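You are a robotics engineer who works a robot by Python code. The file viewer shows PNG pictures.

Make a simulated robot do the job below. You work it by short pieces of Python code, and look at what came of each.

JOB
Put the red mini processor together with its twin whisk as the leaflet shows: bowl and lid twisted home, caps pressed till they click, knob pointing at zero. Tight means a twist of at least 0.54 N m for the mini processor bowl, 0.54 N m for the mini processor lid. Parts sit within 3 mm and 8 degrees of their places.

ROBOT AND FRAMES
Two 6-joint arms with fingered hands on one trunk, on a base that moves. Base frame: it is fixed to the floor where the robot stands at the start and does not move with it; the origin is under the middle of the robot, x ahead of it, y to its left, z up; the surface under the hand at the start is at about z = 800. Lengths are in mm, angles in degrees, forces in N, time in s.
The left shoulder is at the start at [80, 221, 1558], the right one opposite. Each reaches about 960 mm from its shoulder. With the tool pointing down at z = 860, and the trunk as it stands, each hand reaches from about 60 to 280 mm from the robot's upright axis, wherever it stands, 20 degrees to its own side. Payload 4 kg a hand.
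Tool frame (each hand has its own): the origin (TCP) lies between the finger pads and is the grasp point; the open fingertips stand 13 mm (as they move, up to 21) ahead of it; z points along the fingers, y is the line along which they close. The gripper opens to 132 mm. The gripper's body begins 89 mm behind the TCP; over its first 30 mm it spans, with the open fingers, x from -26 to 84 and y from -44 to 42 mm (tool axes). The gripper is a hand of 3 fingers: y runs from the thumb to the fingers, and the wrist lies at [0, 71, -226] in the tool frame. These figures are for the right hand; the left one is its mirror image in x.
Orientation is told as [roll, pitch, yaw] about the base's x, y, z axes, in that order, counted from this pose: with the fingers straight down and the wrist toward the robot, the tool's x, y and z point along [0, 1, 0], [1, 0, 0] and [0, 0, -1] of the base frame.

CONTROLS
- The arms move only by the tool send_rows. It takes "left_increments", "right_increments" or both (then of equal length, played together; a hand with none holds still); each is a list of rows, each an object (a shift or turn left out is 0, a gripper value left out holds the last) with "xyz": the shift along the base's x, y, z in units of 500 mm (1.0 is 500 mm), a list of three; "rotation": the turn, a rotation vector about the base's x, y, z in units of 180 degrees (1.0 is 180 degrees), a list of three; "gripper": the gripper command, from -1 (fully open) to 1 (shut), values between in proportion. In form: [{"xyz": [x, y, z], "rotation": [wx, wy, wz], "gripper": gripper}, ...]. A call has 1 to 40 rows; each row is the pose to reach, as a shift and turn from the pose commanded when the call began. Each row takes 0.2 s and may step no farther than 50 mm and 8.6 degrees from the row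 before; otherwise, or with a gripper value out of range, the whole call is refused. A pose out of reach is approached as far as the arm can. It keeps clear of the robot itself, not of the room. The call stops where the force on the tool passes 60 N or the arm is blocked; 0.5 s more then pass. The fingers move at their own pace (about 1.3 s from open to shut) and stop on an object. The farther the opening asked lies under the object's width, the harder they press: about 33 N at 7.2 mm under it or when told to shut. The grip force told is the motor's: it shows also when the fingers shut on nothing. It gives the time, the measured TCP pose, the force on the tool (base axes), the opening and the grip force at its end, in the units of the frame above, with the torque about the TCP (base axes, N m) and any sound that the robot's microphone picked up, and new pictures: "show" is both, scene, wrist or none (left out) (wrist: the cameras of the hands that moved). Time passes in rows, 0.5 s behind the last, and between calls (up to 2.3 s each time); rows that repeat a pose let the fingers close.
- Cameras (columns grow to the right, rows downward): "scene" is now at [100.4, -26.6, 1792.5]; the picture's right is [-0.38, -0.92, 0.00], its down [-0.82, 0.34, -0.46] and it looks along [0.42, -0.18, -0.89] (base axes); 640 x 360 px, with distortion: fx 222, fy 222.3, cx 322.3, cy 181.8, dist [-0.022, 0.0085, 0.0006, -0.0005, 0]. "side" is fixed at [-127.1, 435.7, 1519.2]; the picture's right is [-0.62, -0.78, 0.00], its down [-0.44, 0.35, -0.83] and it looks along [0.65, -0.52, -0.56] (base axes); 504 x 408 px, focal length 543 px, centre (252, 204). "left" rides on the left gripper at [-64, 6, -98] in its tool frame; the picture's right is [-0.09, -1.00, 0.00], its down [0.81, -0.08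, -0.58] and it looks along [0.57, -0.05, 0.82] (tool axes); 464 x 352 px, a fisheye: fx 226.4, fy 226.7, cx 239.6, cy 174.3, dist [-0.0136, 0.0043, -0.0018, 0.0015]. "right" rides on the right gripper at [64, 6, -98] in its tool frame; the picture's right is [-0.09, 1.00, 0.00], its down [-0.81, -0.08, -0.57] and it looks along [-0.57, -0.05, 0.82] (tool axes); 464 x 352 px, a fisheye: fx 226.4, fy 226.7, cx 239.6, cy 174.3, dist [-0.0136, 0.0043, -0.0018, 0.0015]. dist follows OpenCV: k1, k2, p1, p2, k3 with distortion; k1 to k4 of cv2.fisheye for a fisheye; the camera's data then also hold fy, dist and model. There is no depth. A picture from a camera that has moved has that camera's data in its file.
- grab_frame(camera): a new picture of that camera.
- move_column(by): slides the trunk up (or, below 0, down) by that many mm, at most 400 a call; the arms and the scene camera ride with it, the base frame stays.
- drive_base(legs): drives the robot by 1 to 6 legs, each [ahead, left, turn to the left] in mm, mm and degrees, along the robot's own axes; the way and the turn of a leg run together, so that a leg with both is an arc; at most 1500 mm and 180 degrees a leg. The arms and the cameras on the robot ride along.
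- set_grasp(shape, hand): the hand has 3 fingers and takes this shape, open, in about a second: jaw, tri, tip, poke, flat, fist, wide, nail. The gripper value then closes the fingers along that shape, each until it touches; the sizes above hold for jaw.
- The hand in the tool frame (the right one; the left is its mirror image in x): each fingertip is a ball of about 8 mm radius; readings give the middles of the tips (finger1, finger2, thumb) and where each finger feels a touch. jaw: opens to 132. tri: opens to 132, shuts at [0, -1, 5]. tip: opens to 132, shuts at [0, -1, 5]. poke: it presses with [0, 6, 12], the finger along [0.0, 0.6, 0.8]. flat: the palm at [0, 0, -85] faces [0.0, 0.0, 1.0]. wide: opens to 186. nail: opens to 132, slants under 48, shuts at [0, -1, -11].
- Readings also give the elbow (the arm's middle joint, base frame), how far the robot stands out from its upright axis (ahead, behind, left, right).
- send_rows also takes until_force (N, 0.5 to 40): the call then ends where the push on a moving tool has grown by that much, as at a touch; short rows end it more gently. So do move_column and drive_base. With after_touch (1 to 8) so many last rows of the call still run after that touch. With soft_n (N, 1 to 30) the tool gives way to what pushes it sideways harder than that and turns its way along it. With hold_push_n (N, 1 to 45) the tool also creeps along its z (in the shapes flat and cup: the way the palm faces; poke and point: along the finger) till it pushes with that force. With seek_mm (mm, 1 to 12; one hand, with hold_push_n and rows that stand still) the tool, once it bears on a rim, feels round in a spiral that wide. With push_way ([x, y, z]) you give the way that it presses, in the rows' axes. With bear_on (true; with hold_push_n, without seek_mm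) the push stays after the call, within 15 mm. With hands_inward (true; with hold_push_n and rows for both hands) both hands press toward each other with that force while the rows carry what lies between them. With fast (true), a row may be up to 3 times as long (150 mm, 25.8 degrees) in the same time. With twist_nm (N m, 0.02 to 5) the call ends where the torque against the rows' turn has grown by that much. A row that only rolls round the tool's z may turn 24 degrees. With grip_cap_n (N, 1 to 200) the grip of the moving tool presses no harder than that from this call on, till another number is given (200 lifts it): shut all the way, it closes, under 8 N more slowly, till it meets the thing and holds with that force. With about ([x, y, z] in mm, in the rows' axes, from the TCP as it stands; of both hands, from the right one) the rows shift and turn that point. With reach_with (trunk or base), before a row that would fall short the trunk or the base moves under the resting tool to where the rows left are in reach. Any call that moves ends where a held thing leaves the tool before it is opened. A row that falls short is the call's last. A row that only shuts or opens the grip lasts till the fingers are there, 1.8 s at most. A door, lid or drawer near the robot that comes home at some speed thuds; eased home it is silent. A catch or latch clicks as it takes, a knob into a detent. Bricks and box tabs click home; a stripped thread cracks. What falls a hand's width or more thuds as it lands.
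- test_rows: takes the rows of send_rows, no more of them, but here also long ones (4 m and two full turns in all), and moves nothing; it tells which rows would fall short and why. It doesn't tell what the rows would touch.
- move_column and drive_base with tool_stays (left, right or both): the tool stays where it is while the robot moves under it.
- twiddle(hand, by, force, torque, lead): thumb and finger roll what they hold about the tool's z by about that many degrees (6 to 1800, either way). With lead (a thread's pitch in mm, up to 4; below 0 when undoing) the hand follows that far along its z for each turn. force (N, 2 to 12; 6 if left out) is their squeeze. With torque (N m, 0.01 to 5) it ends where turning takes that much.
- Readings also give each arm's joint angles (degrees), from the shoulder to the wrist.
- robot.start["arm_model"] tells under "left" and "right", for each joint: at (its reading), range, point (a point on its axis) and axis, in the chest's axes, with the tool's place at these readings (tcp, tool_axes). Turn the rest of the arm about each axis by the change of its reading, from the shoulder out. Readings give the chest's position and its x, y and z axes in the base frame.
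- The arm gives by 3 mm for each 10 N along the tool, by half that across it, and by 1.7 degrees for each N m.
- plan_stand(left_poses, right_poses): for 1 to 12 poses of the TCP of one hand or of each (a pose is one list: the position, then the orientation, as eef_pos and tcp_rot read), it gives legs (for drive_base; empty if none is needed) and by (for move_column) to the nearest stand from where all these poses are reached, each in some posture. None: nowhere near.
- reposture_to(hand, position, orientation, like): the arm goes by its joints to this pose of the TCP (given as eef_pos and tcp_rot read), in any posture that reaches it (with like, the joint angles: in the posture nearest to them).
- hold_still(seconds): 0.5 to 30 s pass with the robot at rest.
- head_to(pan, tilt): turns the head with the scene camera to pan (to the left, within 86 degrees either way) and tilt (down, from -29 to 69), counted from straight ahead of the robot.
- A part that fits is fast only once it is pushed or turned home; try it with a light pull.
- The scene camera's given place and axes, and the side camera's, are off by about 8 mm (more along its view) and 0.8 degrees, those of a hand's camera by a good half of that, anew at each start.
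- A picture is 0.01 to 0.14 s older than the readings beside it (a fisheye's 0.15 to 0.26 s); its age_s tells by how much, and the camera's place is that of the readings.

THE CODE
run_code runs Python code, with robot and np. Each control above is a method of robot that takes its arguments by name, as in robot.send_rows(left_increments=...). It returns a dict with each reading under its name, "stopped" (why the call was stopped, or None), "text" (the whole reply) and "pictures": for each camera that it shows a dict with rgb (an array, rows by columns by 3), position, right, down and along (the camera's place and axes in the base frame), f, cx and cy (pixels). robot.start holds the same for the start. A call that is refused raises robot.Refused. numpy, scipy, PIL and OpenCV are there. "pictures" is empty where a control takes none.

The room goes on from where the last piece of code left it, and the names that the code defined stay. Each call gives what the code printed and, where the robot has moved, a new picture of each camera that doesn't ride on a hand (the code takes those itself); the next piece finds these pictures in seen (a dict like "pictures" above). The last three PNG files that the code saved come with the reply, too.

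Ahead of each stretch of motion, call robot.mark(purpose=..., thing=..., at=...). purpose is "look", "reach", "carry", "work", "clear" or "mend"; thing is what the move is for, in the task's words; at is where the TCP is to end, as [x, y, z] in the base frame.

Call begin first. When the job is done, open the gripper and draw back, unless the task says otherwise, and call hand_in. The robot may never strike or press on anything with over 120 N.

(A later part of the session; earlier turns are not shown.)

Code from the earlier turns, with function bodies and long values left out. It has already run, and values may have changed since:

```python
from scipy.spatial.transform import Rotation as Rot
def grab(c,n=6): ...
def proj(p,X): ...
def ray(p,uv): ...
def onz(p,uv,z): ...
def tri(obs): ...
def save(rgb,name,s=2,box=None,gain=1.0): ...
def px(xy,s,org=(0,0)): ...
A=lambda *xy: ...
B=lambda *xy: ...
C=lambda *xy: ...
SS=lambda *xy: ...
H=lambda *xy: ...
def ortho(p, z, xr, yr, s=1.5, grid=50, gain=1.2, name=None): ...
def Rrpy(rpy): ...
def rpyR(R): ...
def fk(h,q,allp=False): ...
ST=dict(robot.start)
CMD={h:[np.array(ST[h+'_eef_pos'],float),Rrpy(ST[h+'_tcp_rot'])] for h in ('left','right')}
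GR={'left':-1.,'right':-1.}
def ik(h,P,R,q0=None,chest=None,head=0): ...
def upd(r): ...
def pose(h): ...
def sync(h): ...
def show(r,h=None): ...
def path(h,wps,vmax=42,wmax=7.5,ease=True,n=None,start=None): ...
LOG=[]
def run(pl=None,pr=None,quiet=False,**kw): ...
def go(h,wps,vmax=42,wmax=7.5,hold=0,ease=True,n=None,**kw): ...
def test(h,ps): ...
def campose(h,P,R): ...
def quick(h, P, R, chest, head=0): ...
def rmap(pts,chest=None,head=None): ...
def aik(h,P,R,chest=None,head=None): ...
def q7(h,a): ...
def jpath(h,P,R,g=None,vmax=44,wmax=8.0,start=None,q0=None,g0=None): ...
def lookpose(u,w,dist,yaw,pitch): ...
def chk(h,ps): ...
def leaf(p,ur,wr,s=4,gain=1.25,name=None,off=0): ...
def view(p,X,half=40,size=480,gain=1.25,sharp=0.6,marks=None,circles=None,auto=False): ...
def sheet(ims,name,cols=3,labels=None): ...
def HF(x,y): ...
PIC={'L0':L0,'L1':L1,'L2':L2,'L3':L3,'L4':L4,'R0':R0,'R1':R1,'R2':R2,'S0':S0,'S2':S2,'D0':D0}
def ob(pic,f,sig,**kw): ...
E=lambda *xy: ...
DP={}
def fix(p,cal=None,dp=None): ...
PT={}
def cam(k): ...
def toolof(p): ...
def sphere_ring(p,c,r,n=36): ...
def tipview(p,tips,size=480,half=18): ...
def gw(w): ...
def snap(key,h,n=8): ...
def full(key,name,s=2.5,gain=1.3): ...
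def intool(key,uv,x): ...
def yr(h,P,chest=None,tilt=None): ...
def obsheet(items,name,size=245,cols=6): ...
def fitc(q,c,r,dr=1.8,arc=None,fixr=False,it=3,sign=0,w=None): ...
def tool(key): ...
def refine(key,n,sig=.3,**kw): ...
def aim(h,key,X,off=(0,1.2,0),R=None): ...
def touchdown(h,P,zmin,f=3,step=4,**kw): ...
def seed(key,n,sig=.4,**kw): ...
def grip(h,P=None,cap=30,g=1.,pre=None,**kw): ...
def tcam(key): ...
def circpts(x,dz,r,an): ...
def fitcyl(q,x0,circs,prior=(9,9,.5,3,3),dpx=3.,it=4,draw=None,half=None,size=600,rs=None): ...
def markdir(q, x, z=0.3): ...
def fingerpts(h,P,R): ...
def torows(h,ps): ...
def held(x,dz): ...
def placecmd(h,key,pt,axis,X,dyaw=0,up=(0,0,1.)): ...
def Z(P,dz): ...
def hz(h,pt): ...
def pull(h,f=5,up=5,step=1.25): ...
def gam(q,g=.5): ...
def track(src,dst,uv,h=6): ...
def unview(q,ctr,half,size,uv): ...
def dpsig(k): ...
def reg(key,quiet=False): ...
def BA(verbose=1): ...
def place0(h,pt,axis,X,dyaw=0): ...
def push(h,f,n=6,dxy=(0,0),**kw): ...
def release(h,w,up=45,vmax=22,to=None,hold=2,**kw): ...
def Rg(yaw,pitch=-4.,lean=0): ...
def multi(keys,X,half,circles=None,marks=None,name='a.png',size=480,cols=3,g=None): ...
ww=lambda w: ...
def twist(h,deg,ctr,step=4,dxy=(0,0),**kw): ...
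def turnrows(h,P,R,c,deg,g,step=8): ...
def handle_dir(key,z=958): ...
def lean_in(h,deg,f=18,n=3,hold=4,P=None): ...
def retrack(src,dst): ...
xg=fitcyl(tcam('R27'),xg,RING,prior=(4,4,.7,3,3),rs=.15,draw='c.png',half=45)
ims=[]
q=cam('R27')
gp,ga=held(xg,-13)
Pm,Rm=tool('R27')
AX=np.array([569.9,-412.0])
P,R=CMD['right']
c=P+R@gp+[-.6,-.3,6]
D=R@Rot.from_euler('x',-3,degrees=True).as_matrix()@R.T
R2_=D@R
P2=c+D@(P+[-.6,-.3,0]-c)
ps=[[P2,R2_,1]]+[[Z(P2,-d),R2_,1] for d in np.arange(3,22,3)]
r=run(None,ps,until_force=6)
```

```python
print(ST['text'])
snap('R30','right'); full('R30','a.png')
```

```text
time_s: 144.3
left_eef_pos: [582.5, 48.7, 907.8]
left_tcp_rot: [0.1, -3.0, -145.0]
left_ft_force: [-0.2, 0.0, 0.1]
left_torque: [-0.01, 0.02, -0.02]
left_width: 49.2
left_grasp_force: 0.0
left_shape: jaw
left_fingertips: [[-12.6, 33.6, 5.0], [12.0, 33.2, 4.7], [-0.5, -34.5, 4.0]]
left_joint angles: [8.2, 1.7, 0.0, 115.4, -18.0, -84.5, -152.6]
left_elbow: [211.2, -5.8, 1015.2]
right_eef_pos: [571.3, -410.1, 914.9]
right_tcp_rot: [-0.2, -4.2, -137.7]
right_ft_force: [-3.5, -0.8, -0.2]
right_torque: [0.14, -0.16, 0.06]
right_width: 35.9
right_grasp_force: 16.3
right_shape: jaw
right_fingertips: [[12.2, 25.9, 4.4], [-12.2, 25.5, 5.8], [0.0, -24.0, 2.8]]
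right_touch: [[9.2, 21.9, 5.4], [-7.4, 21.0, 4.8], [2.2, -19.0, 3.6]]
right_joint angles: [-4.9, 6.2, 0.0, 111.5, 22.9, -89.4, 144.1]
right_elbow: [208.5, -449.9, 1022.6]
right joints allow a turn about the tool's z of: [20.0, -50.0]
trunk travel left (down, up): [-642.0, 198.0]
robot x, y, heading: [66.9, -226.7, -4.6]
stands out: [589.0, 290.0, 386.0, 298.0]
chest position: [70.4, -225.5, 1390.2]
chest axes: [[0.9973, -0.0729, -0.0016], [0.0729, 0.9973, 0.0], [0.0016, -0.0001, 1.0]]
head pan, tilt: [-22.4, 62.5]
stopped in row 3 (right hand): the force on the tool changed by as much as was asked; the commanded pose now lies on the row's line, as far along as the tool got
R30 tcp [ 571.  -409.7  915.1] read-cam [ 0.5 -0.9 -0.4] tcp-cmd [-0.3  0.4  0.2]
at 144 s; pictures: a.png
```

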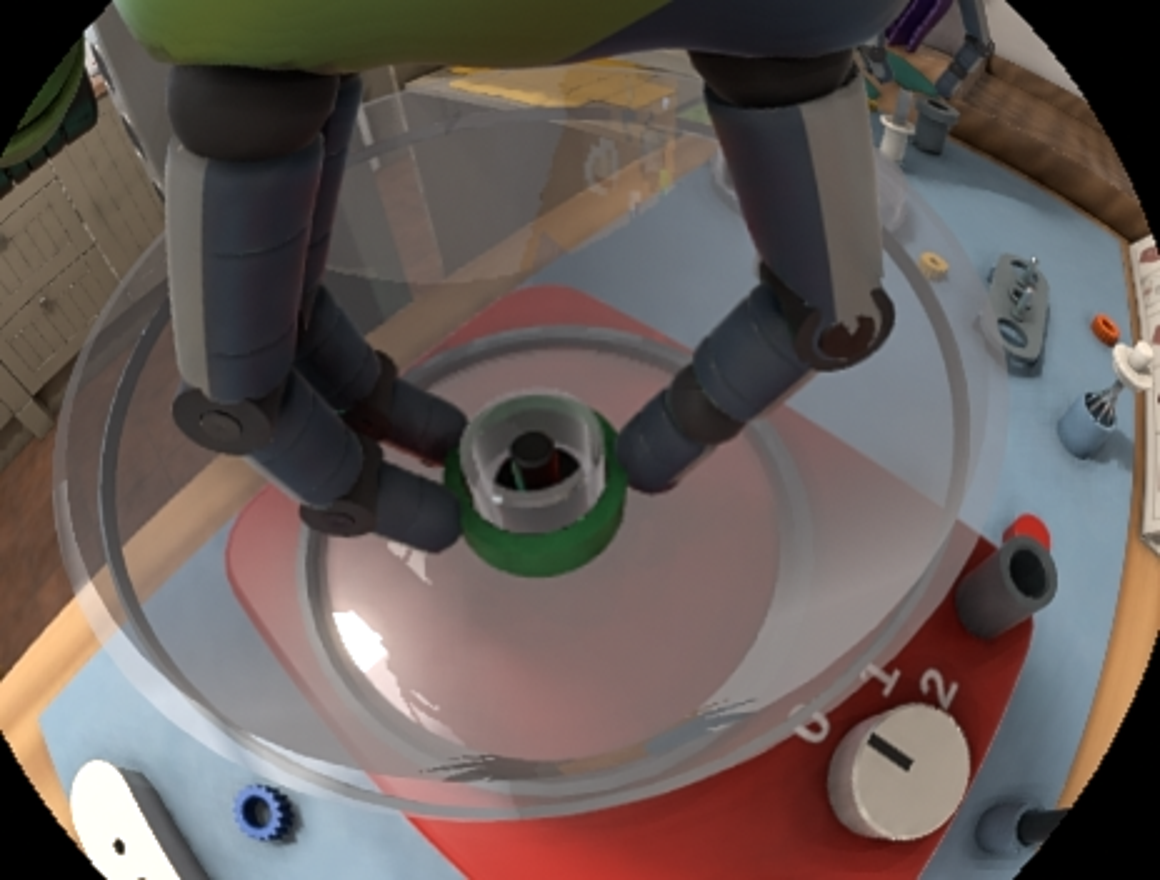

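```python
P,R=CMD['right']; print(P,rpyR(R),gp,P+R@gp)
rc=gp+np.array([0,0,-5.])
c0=P+R@rc
R1=Rg(222.3,-0.5)
ps=[]
zs=np.r_[c0[2]-1,c0[2]-3,c0[2]-7,c0[2]-11,c0[2]-14,c0[2]-16.5]
for i,z in enumerate(zs):
    a=min(1,(i+1)/2); Rr=Rg(222.3,-4.2+a*3.7)
    c=np.array([c0[0]+a*(AX[0]-c0[0]),c0[1]+a*(AX[1]-c0[1]),z])
    ps.append([c-Rr@rc,Rr,GR['right']])
print(c0,[p[0].round(1) for p in ps])
robot.mark(purpose='carry',thing='green ring',at=ps[-1][0].tolist())
r=run(None,ps,until_force=7); print(hz('right',gp), r['text'][-300:])
```

```text
[ 571.3 -410.1  914.9] [  -0.2   -4.2 -137.7] [ 1.19666721  1.8791575  15.74836664] [ 569.82892121 -412.98216966  899.32748182]
[ 570.11151206 -412.74862901  904.31402383] [array([ 570.9, -409.9,  914. ]), array([ 570.6, -409.8,  912. ]), array([ 570.6, -409.8,  908. ]), array([ 570.6, -409.8,  904. ]), array([ 570.6, -409.8,  901. ]), array([ 570.6, -409.8,  898.5])]
t=146.1 stop=None
 right pos [571.4, -409.9, 900.7] rot [0.2, -0.8, -137.6] F [-0.9, -0.6, 6.2] T [-0.12, 0.06, 0.0] w 36.4 g 16.2 q [-3.7, 3.8, 0.0, 111.3, 25.4, -84.7, 141.8]
  right_touch: [[10.6, 21.2, 4.9], [-8.1, 21.3, 4.9], [2.0, -17.5, 2.1]]
  right joints allow a turn about the tool's z of: [30.0, -50.0]
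[ 570.7 -412.2  885. ] 0.0, -50.0]
trunk travel left (down, up): [-642.0, 198.0]
robot x, y, heading: [66.9, -226.8, -4.6]
stands out: [584.0, 290.0, 386.0, 297.0]
chest position: [70.2, -225.1, 1390.4]
chest axes: [[0.9973, -0.0731, -0.0014], [0.0731, 0.9973, -0.0003], [0.0014, 0.0002, 1.0]]
head pan, tilt: [-22.4, 62.5]
at 146 s; pictures: scene, side
```

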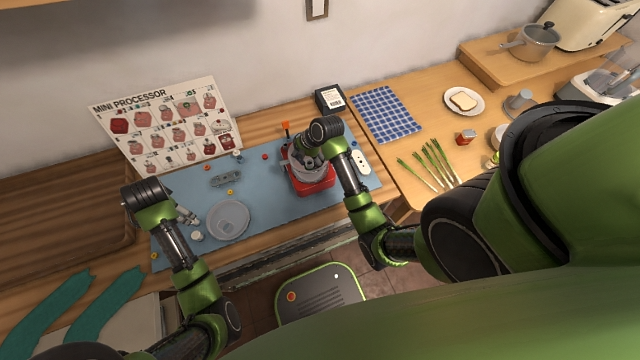

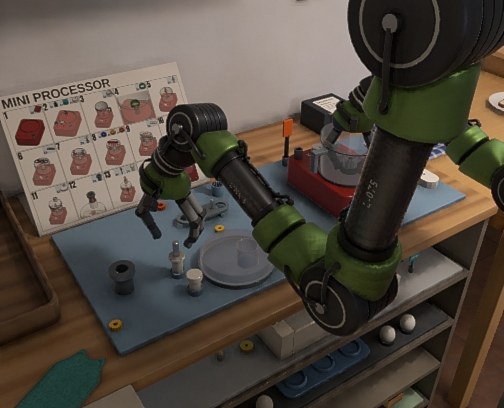

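```python
snap('R31','right'); full('R31','a.png'); print(ST['right_fingertips'])
view(cam('R31'),[AX[0],AX[1],895],40,800,auto=True,circles=[(AX[0],AX[1],885.5,19)]).save('b.png')
print(LOG[-1])
```

```text
R31 tcp [ 572.1 -410.5  900.8] read-cam [-1.5  1.2 -0.2] tcp-cmd [ 1.6 -0.7  2.3]
[[12.0, 27.0, 5.7], [-12.2, 25.5, 5.8], [0.0, -24.0, 2.8]]
time_s: 146.1
left_eef_pos: [582.2, 48.9, 907.7]
left_tcp_rot: [0.1, -3.0, -145.0]
left_ft_force: [-0.1, -0.1, -0.1]
left_torque: [0.0, 0.01, 0.0]
left_width: 49.2
left_grasp_force: 0.0
left_shape: jaw
left_fingertips: [[-12.6, 33.6, 5.0], [12.0, 33.2, 4.7], [-0.5, -34.5, 4.0]]
left_joint angles: [8.2, 1.6, 0.0, 115.4, -18.0, -84.5, -152.6]
left_elbow: [211.9, -9.3, 1016.2]
right_eef_pos: [571.4, -409.9, 900.7]
right_tcp_rot: [0.2, -0.8, -137.6]
right_ft_force: [-0.9, -0.6, 6.2]
right_torque: [-0.12, 0.06, 0.0]
right_width: 36.4
right_grasp_force: 16.2
right_shape: jaw
right_fingertips: [[12.0, 27.0, 5.7], [-12.2, 25.5, 5.8], [0.0, -24.0, 2.8]]
right_touch: [[10.6, 21.2, 4.9], [-8.1, 21.3, 4.9], [2.0, -17.5, 2.1]]
right_joint angles: [-3.7, 3.8, 0.0, 111.3, 25.4, -84.7, 141.8]
right_elbow: [192.2, -450.3, 1021.3]
right joints allow a turn about the tool's z of: [30.0, -50.0]
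trunk travel left (down, up): [-642.0, 198.0]
robot x, y, heading: [66.9, -226.8, -4.6]
stands out: [584.0, 290.0, 386.0, 297.0]
chest position: [70.2, -225.1, 1390.4]
chest axes: [[0.9973, -0.0731, -0.0014], [0.0731, 0.9973, -0.0003], [0.0014, 0.0002, 1.0]]
head pan, tilt: [-22.4, 62.5]
at 146 s; pictures: a.png, b.png
```

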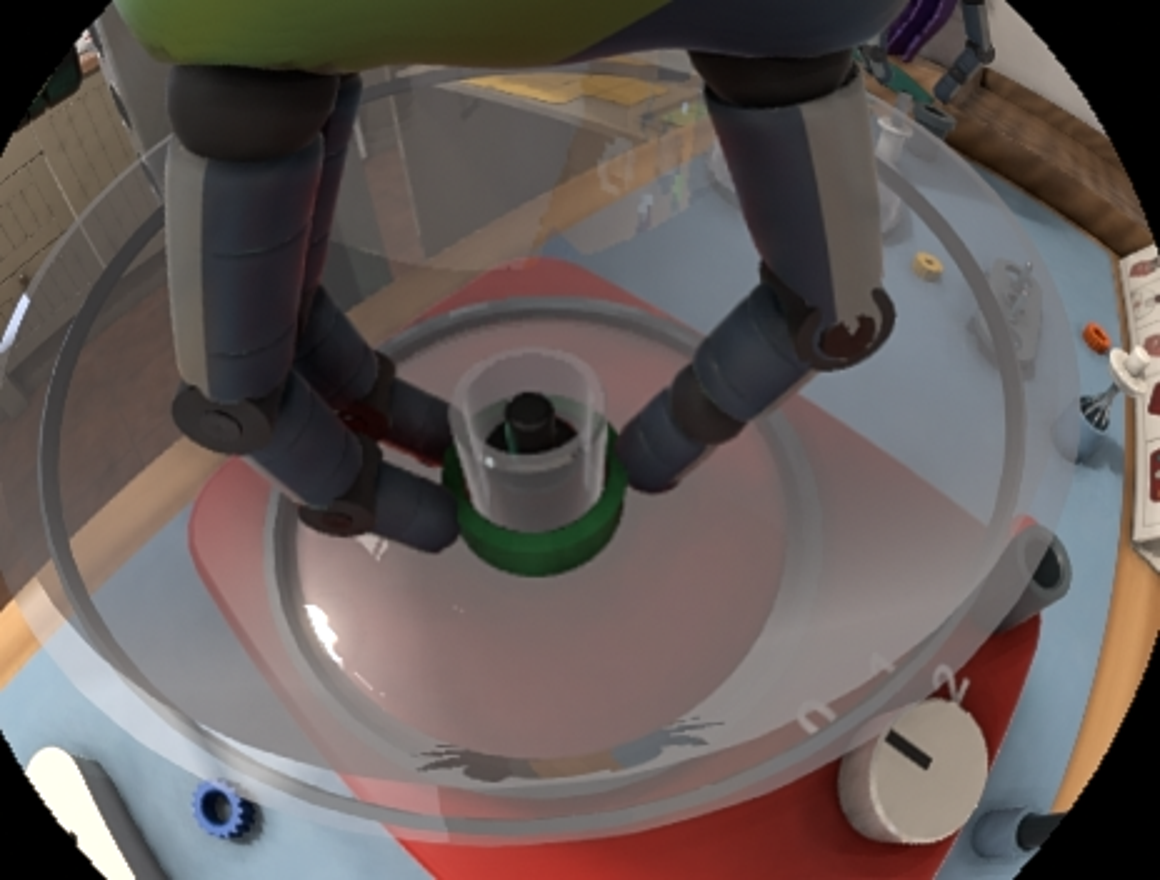

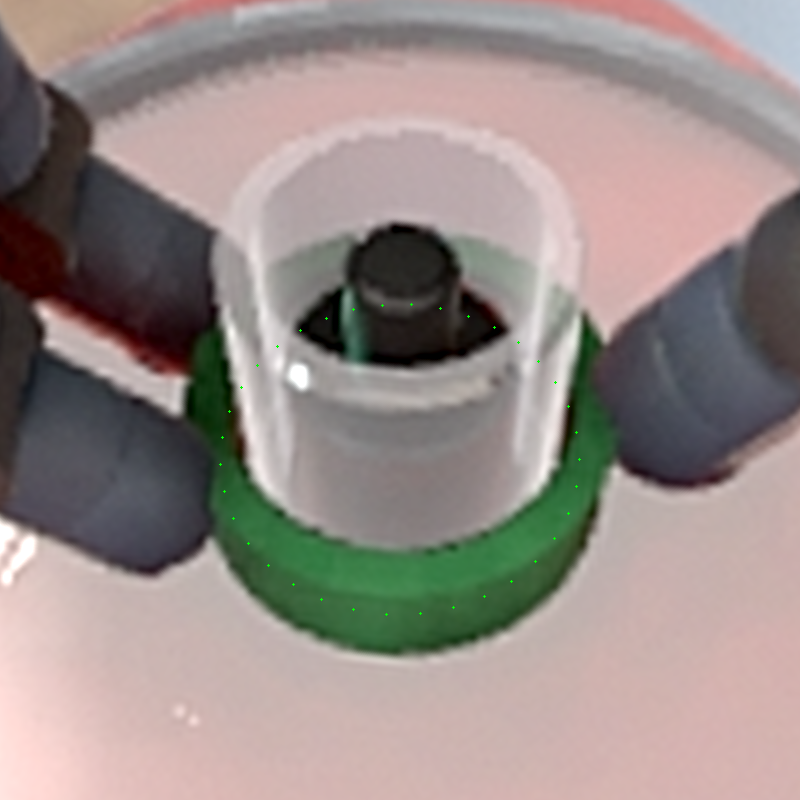

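```python
robot.mark(purpose='work',thing='green ring',at=CMD['right'][0].tolist())
CMD['right'][1]=CMD['right'][1]
P,R=CMD['right']
ps=[[P,Rg(222.3,-1.6),1.0]]*7
r=run(None,ps,hold_push_n=26,push_way=[0,0,-1],grip_cap_n=33); print(hz('right',gp), r['right_fingertips'])
snap('R32','right')
view(cam('R32'),[AX[0],AX[1],895],40,800,auto=True,circles=[(AX[0],AX[1],885.5,19)]).save('b.png')
```

```text
t=147.6 stop=None
 right pos [571.3, -408.7, 899.5] rot [0.1, -1.3, -137.8] F [-2.7, 1.8, 26.0] T [-0.02, -0.01, -0.02] w 36.9 g 32.6 q [-4.0, 4.1, 0.0, 110.5, 25.0, -84.5, 141.8]
  left_mean force: [0.21, -0.22, 0.2]
  right_mean force: [-2.32, 0.19, 22.16]
  right_touch: [[10.3, 23.6, 4.8], [-9.1, 21.0, 4.0], [0.8, -18.4, 3.2]]
  right joints allow a turn about the tool's z of: [30.0, -50.0]
[ 570.5 -411.1  883.8] [[11.9, 27.0, 3.2], [-11.8, 25.1, 4.1], [-0.3, -22.2, 1.9]]
R32 tcp [ 571.5 -408.1  898.8] read-cam [-0.3 -1.3  1.3] tcp-cmd [ 0.2  0.6 -0.7]
at 148 s; pictures: scene, side, b.png
```

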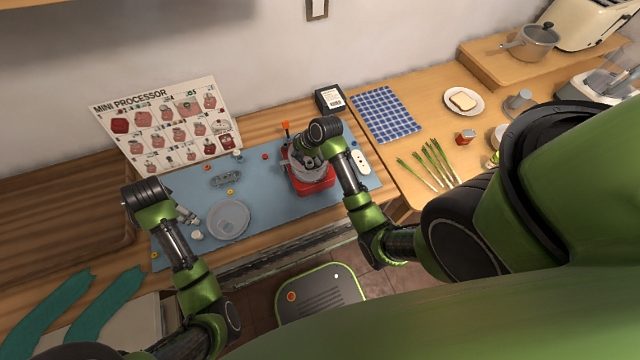

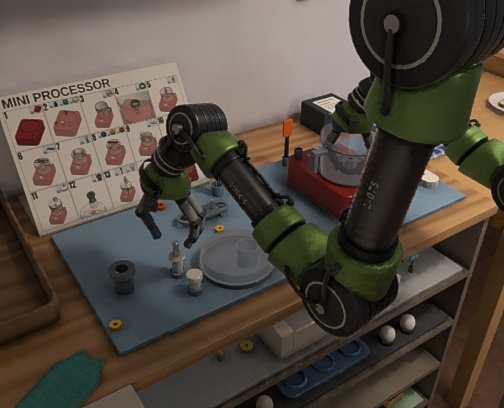

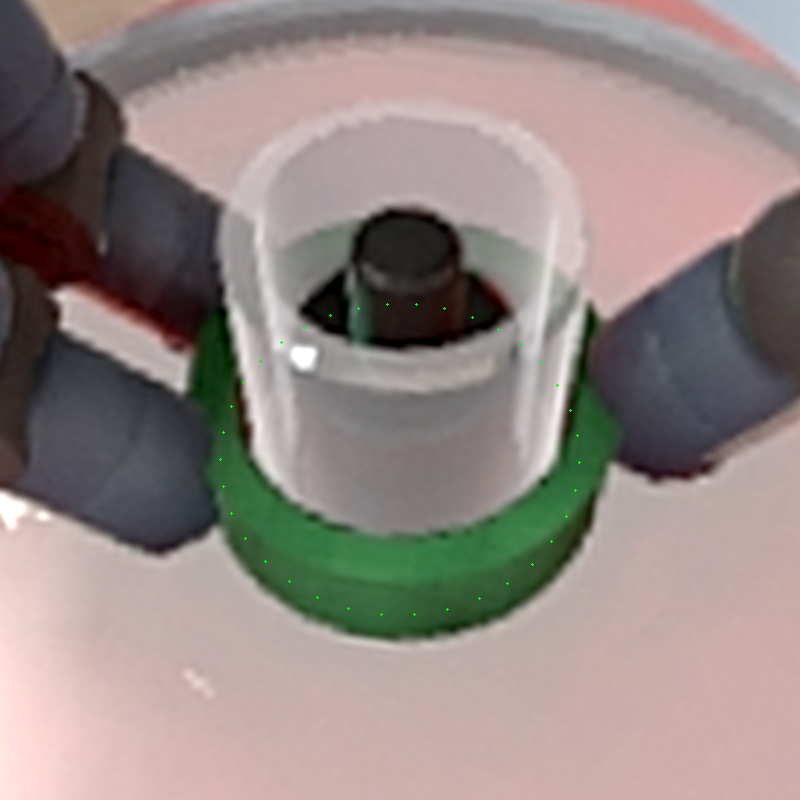

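```python
print({k:np.round(v,1).tolist() for k,v in PT.items()})
snap('L26','left'); full('L26','a.png')
view(cam('L26'),[580.8,47,855],55,900,auto=True,circles=[(580.8,47,891,5),(580.8,47,860,15)]).save('b.png')
```

```text
{'beat1': [766.8, -180.7, 887.2], 'beat2': [643.4, -565.7, 888.0], 'blueA': [535.5, -554.2, 819.9], 'blueB': [628.5, -651.3, 820.3], 'carC': [706.5, -99.3, 833.0], 'covC': [527.8, -621.4, 830.8], 'covF': [550.2, -623.4, 830.8], 'covN': [505.3, -619.5, 831.0], 'cpL': [713.9, -80.2, 846.3], 'cpR': [705.6, -123.3, 850.5], 'green': [705.1, -604.9, 823.5], 'inner': [520.6, 46.3, 855.9], 'knob': [430.1, -604.5, 826.3], 'kpin': [681.6, -421.3, 888.9], 'matFL': [476.4, 222.2, 810.5], 'org': [797.4, -43.8, 820.7], 'pin': [570.3, -412.1, 897.1], 'pusher': [606.2, 146.5, 863.1], 'red': [737.6, -276.9, 821.4], 'sock': [690.6, -364.5, 906.2], 'spindle': [580.6, 46.8, 892.9], 'teal': [490.0, 141.3, 824.5], 'tpin': [677.7, -473.5, 889.4], 'y1': [529.2, 204.5, 821.3], 'y2': [644.0, -98.1, 821.0], 'coup': [597.2, -522.3, 847.9], 'matBR': [778.8, -682.4, 807.9], 'd0': [656.1, -419.5, 881.7], 'd2': [685.6, -393.9, 881.8], 'knobP': [681.2, -421.5, 894.4], 'coupP': [571.6, -412.6, 920.0], 'tealP': [677.3, -473.1, 895.5]}
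L26 tcp [582.   49.  907.1] read-cam [-0.8 -0.   0.7] tcp-cmd [-0.7  0.7 -3.8]
at 148 s; pictures: a.png, b.png
```

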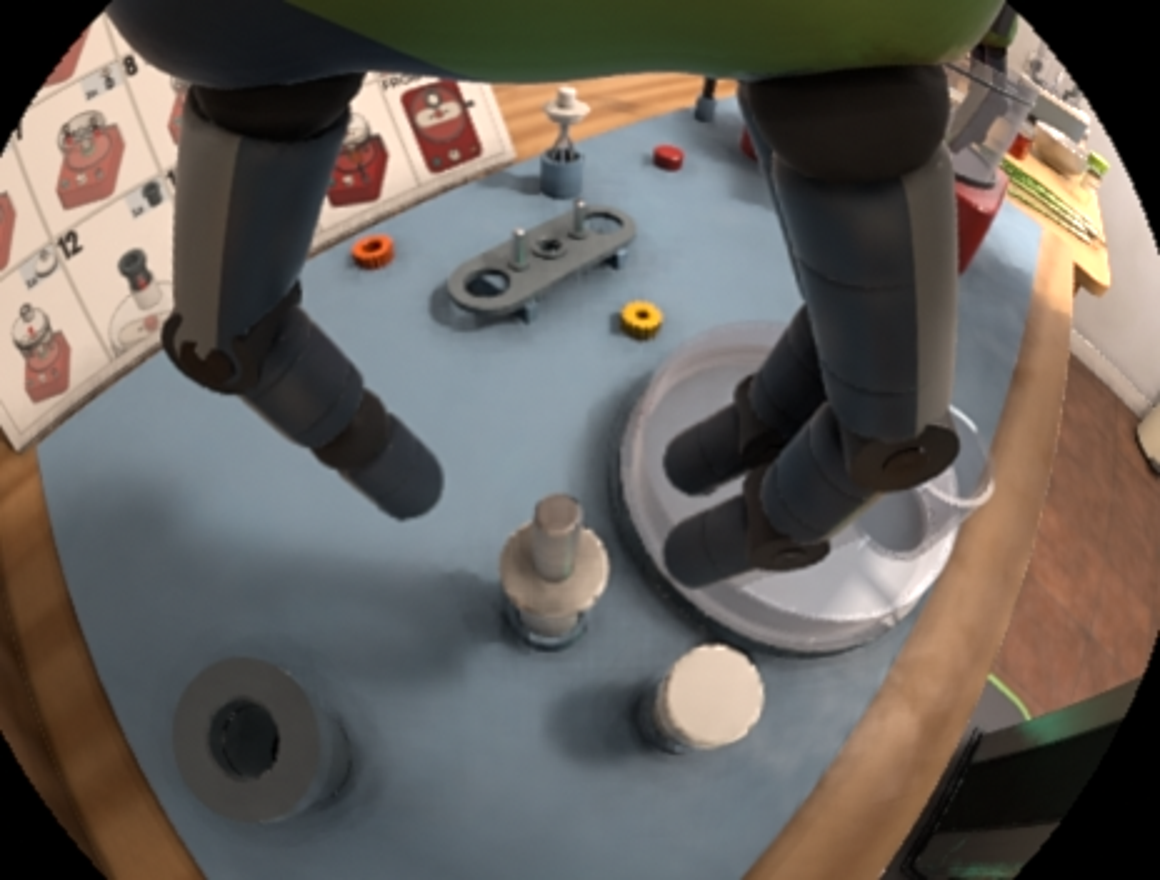

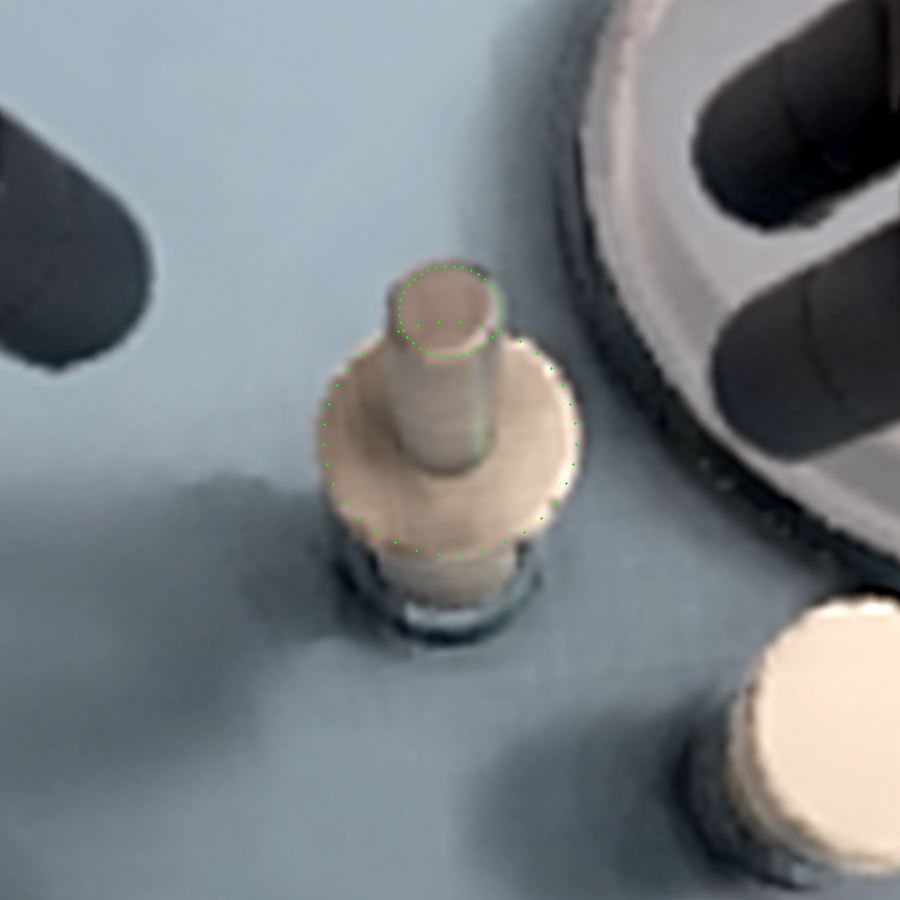

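```python
ob('L26',HF,.5,org=(372,246),y2=(641,315),red=(668,152),beat1=(567,91),cpL=(519,232),cpR=(579,203),inner=(710,693),pusher=(244,740),spindle=(558,514),carC=(549,244))
reg('L26')
BA()
print({k:np.round(PT[k],1).tolist() for k in ['org','y2','red','beat1','cpL','cpR','inner','pusher','spindle','carC']}, DP['L26'].round(2))
ims=[]
x=fitcyl(cam('L26'),[580.7,47,862],[(30,5.4,(-180,180)),(0,15.3,(35,325))],prior=(9,9,2,1,1),draw=ims,half=35)
ims.append(view(cam('S10') if 'S10' in PIC else cam('D11'),[580.8,47,855],55,600,auto=True))
ims.append(view(cam('D11'),[580.8,47,855],55,600,auto=True,circles=[(580.8,47,892,5.4),(580.8,47,862,15.3)]))
sheet(ims,'a.png')
```

```text
L26 dp [-0.52 -0.5   1.71  0.06  0.12 -0.07] {'org': (-0.2, -0.0), 'y2': (0.3, 0.1), 'red': (-0.2, -0.6), 'beat1': (0.5, -0.0), 'cpL': (1.3, -0.6), 'cpR': (-0.9, 0.3), 'inner': (-2.1, -0.3), 'pusher': (0.5, 0.2), 'spindle': (0.1, 0.4), 'carC': (-0.4, -0.2)}
cost 105.0 n 326
left [-1.95  4.38 -3.12 -0.08  0.28  0.2 ] [0.53 0.72 0.76 0.1  0.1  0.07]
right [-4.33 -1.28 -8.83 -0.08  0.43 -0.5 ] [0.41 0.58 0.78 0.07 0.07 0.08]
  res R3 green [-1.6 -0.1]
  res R19 red [-0.6 -2.3]
  res L11 tpin [-0.   1.5]
  res L23 matBR [ 1.3 -0.4]
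  res L26 inner [-2.3 -0.1]
{'org': [797.5, -43.6, 820.6], 'y2': [643.9, -98.1, 820.9], 'red': [737.8, -277.4, 822.0], 'beat1': [766.5, -180.9, 887.1], 'cpL': [711.2, -79.1, 848.7], 'cpR': [706.3, -123.2, 849.7], 'inner': [520.9, 46.2, 855.4], 'pusher': [606.2, 146.5, 862.4], 'spindle': [580.5, 47.0, 892.5], 'carC': [707.3, -99.7, 832.4]} [-0.41 -0.28  0.77 -0.01  0.02 -0.08]
fit [579.58  47.79 863.66   0.51   1.16] dr [0.2  0.06] sd [0.35 0.5  1.38 0.36 0.31] cost/n 0.12
at 148 s; pictures: a.png
```

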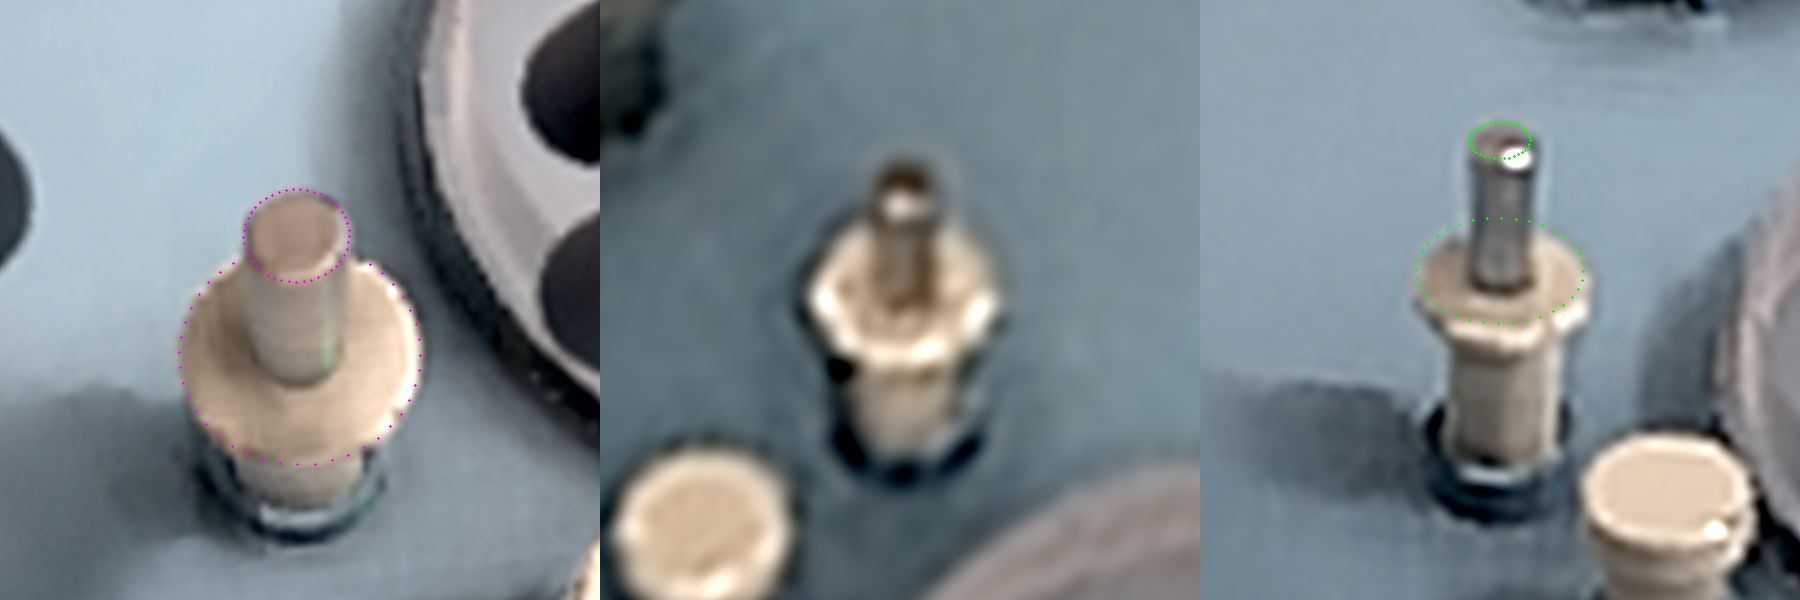

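```python
for n,P in dict(b2=[643.4,-565.7,880],b2h=[643.4,-565.7,930],hole=[566,-455,975],blueA=[535.5,-554,828],blueB=[628,-651,828],cov=[528,-621,832]).items(): print(n,yr('right',np.array(P,float)))
for n,P in dict(sp=[580,47,850],ax=[570,-412,945],hole=[574,-369,975],car=[708,-100,835],b1=[767,-181,880]).items(): print(n,yr('left',np.array(P,float)))
def best(X,n=6,maxang=60):
    o=[]
    for k,p in PIC.items():
        if p['name'] not in('left','right'): continue
        q=cam(k); d=np.array(X)-q['position']; D=np.linalg.norm(d); a=np.degrees(np.arccos(d@q['along']/D))
        uv=proj(q,np.array(X,float))
        if a<maxang and 8<uv[0]<456 and 8<uv[1]<344: o.append((D,k))
    return [k for D,k in sorted(o)[:n]]
ks=best([643.4,-565.7,860],8); print(ks)
multi(ks,[643.4,-565.7,855],50,name='a.png',size=450,cols=4)
ks=best([766.5,-181,860],8); print(ks)
multi(ks,[766.5,-181,855],50,name='b.png',size=450,cols=4)
```

```text
b2  +62..159 -176..273
b2h  +73..158 -177..262
hole  +104..169 -190..255
blueA  +62..158 -174..270
blueB  +34..150 -166..282
cov  +52..149 -165..262
sp  +88..180 -196..287
ax  +36..126 -145..235
hole  +50..129 -149..228
car  +44..163 -178..297
b1  +54..156 -172..275
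['R12', 'R26', 'R25', 'R11', 'R3', 'R18', 'R8', 'R9']
['R0', 'R8', 'R9', 'R10', 'R7', 'R32', 'R20', 'R31']
at 148 s; pictures: a.png, b.png
```

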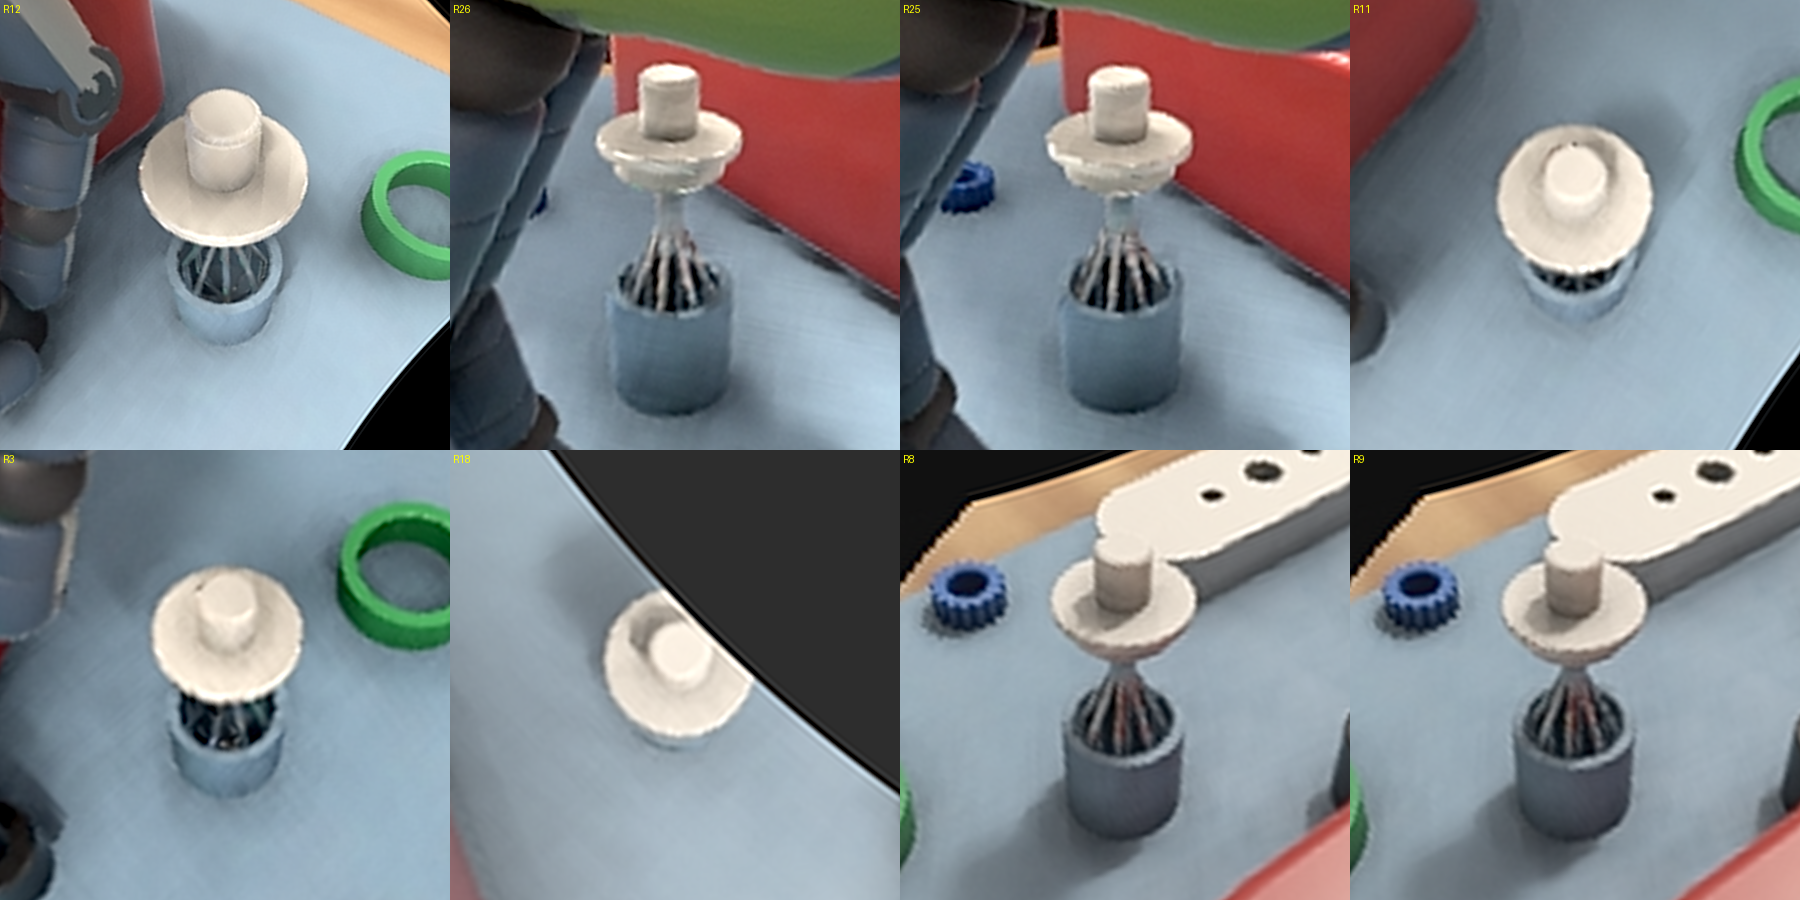

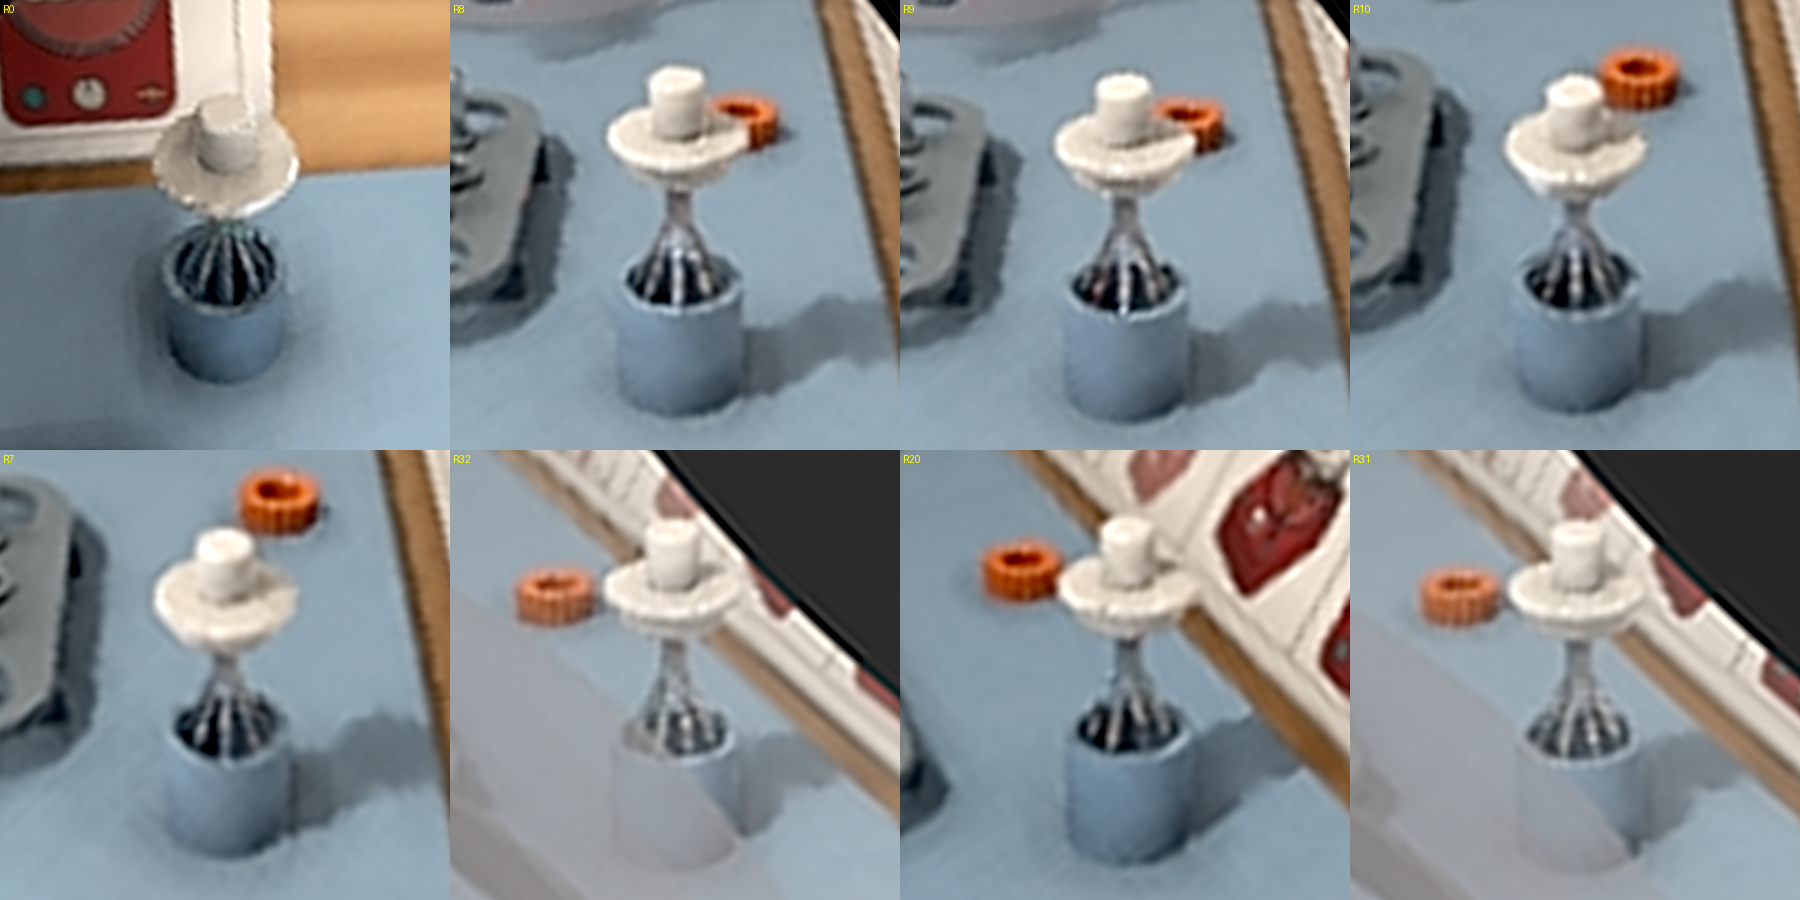

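```python
SPN=np.array([580.0,47.3,850.])
RL=Rg(228,-3)
PL=aim('left','L26',SPN,off=(0,1.8,0),R=RL); print(PL, CMD['left'][0], pose('left')[0])
# the left hand's true command is near its measured pose
Pm=pose('left')[0]; off=PIC['L26']['tcp']-CMD['left'][0]; print(off)
CMD['left'][0]=CMD['left'][0]+[0,0,off[2]]; PL=PL+[0,0,off[2]]; print(PL)
pl=path('left',[(Z(PL,32),RL,gw(40)),(PL,None,gw(40))],vmax=12,wmax=6)
P,R=CMD['right']
g=gw(44)
pr=[[P+[0,0,7],Rg(222.3,-0.5),1.0],[P+[-.5,-1,9],Rg(222.3,0.5),g],[P+[-.5,-1,10],Rg(222.3,0.5),g]]
GR['right']=g
pr+=path('right',[(P+[-.5,-1,45],Rg(222.3,0.5),g),(np.array([572,-413,1035.]),Rg(222.3,0),g)],vmax=26,start=(pr[-1][0],pr[-1][1]))
print(len(pl),len(pr)); pl+=[pl[-1]]*2
assert chk('left',pl) and chk('right',pr)
robot.mark(purpose='reach',thing='spindle (right hand lets go of the green ring)',at=PL.tolist())
r=run(pl,pr)
sync('right')
snap('L27','left'); full('L27','a.png'); snap('R33','right'); full('R33','b.png')
```

```text
[582.40527501  48.30213443 852.96402246] [582.69328548  48.32569277 910.8871053 ] [581.6  49.  907.4]
[-0.6744235   0.68627419 -3.82115055]
[582.40527501  48.30213443 849.1428719 ]
7 10
left reach margin 229 bend max 85 roll 136..150
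right reach margin 251 bend max 104 roll 142..151
t=150.2 stop=None
 left pos [582.0, 46.8, 849.8] rot [0.2, -3.4, -132.1] F [0.3, 0.8, -0.1] T [-0.03, 0.02, -0.01] w 39.4 g 0.0 q [6.6, 0.3, 0.0, 107.0, -25.4, -80.5, -136.2]
 right pos [571.6, -413.5, 1022.6] rot [0.1, -0.5, -137.9] F [-0.1, 0.0, 0.4] T [-0.01, -0.02, 0.02] w 43.8 g 0.1 q [-3.0, 12.7, 0.0, 123.0, 26.6, -103.1, 150.3]
  left joints allow a turn about the tool's z of: [30.0, -60.0]
  right joints allow a turn about the tool's z of: [20.0, -30.0]
L27 tcp [582.3  47.1 850.2] read-cam [-0.6 -0.6 -0.9] tcp-cmd [-0.1 -1.2  1.1]
R33 tcp [ 571.5 -414.  1022.6] read-cam [ 0.2  0.9 -0.1] tcp-cmd [-0.1 -0.5  0. ]
at 150 s; pictures: scene, side, a.png, b.png
```

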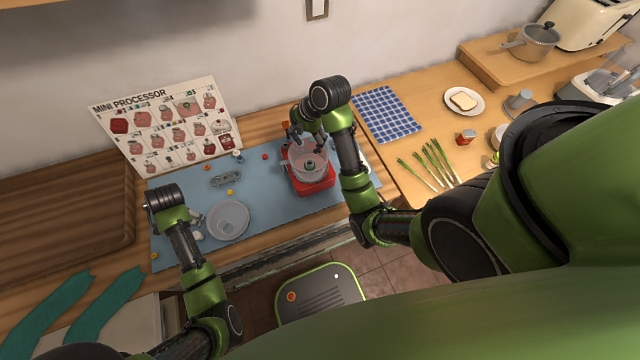

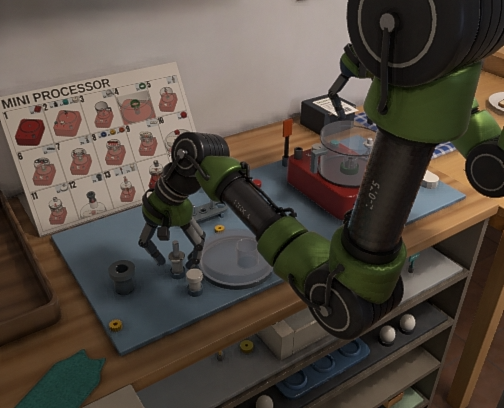

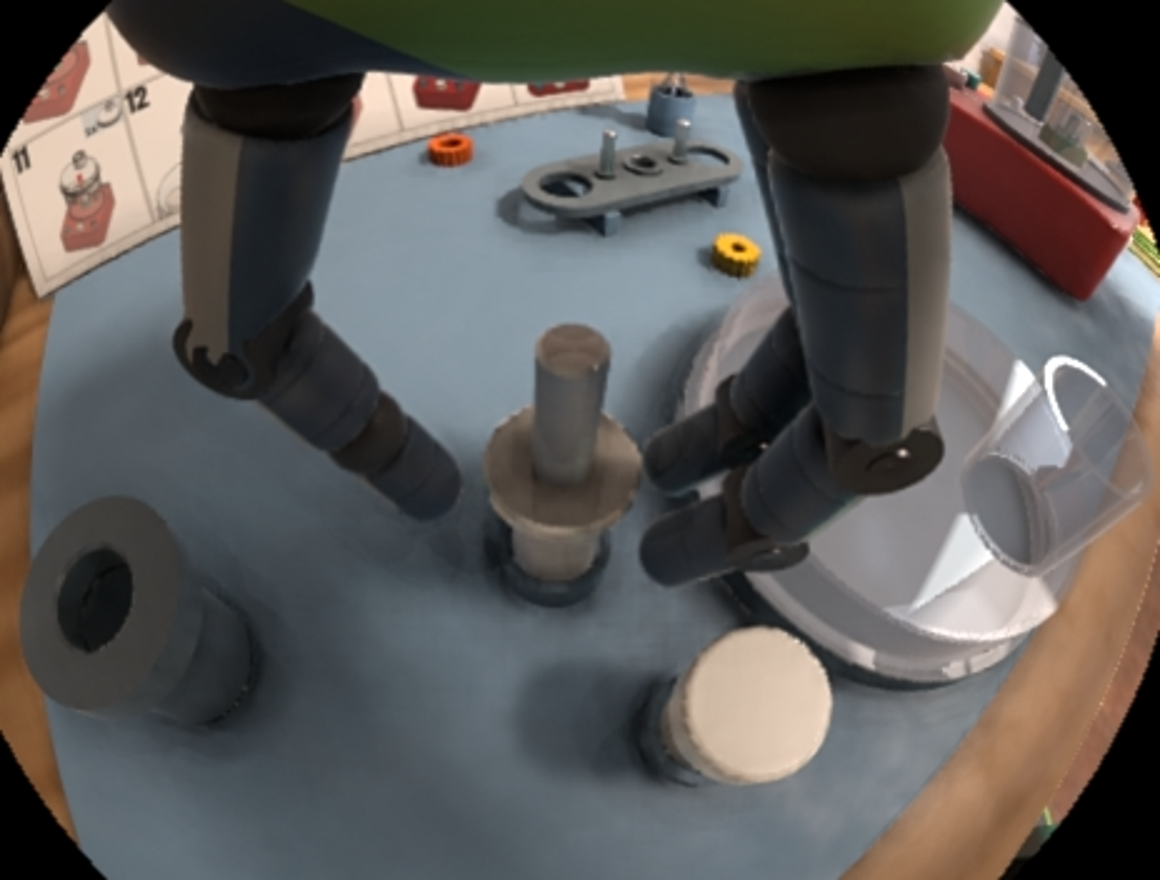

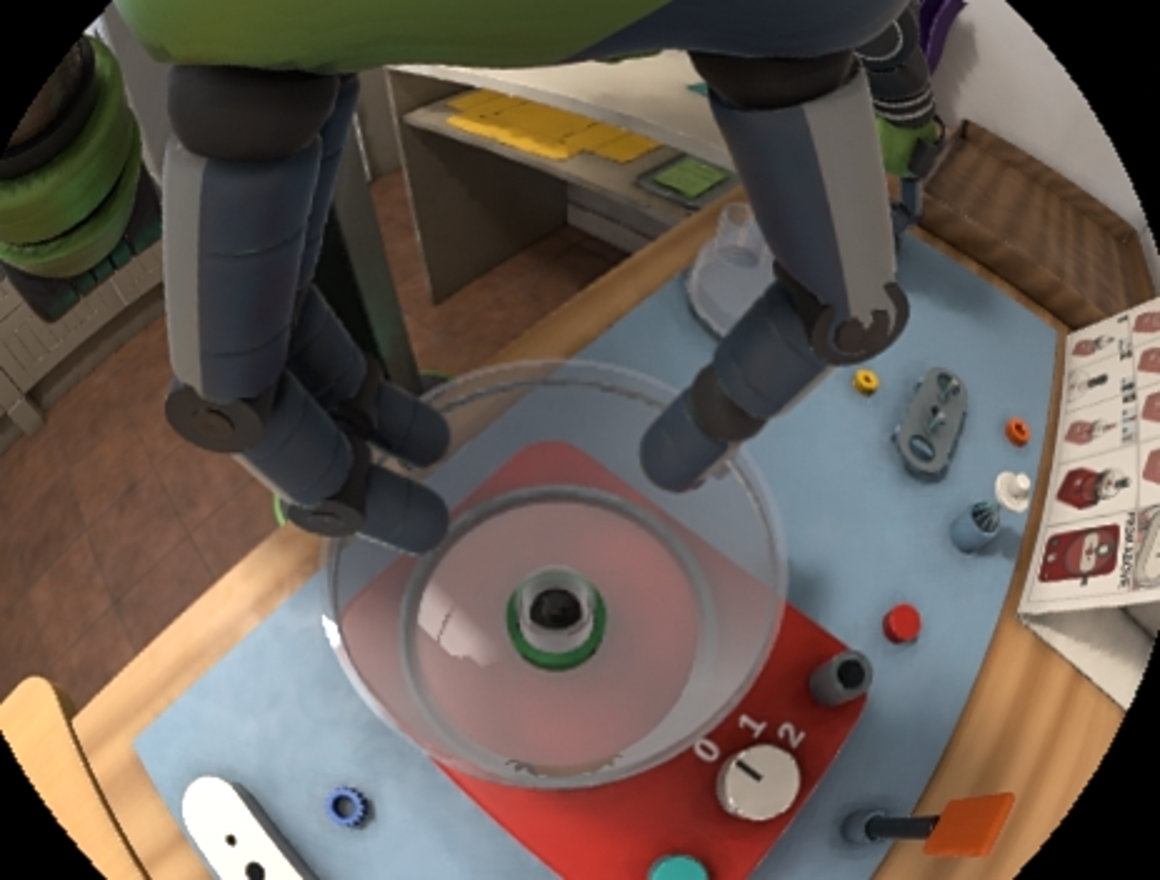

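```python
ob('L27',HF,.5,org=(451,143),y2=(736,246),cpL=(609,133),cpR=(683,123),pusher=(95,598),spindle=(573,349),carC=(642,162))
reg('L27')
ims=[]
xs=fitcyl(tcam('L27'),[0,-1.8,12,3,0],[(30,5.5,(-180,180)),(0,15.3,(40,320))],prior=(9,9,3,2,2),draw=ims,half=35)
xw=fitcyl(cam('L27'),[580,47.3,862],[(30,5.5,(-180,180)),(0,15.3,(40,320))],prior=(9,9,3,1,1),draw=ims,half=35)
ims.append(view(cam('L27'),[580,47.3,850],40,600,auto=True,circles=[(580,47.3,822,10),(580,47.3,812,14)]))
sheet(ims,'a.png'); print(held(xs,-15))
```

```text
L27 dp [ 0.08  0.01  0.57  0.14  0.12 -0.09] {'org': (0.4, -0.0), 'y2': (0.2, -0.7), 'cpL': (-0.1, -1.1), 'cpR': (-0.4, -0.4), 'pusher': (0.2, -0.3), 'spindle': (0.1, 1.0), 'carC': (-0.5, 0.2)}
fit [-0.9  -2.2  10.94  2.96  0.07] dr [ 0.34 -0.24] sd [0.52 0.1  0.81 0.2  0.65] cost/n 0.11
fit [580.4   46.79 861.62  -0.19   0.33] dr [ 0.35 -0.26] sd [0.36 0.33 0.73 0.4  0.45] cost/n 0.11
(array([-0.92004549,  1.424602  ,  4.03782292]), array([ 0.00128699,  0.05159706, -0.99866716]))
at 150 s; pictures: a.png
```

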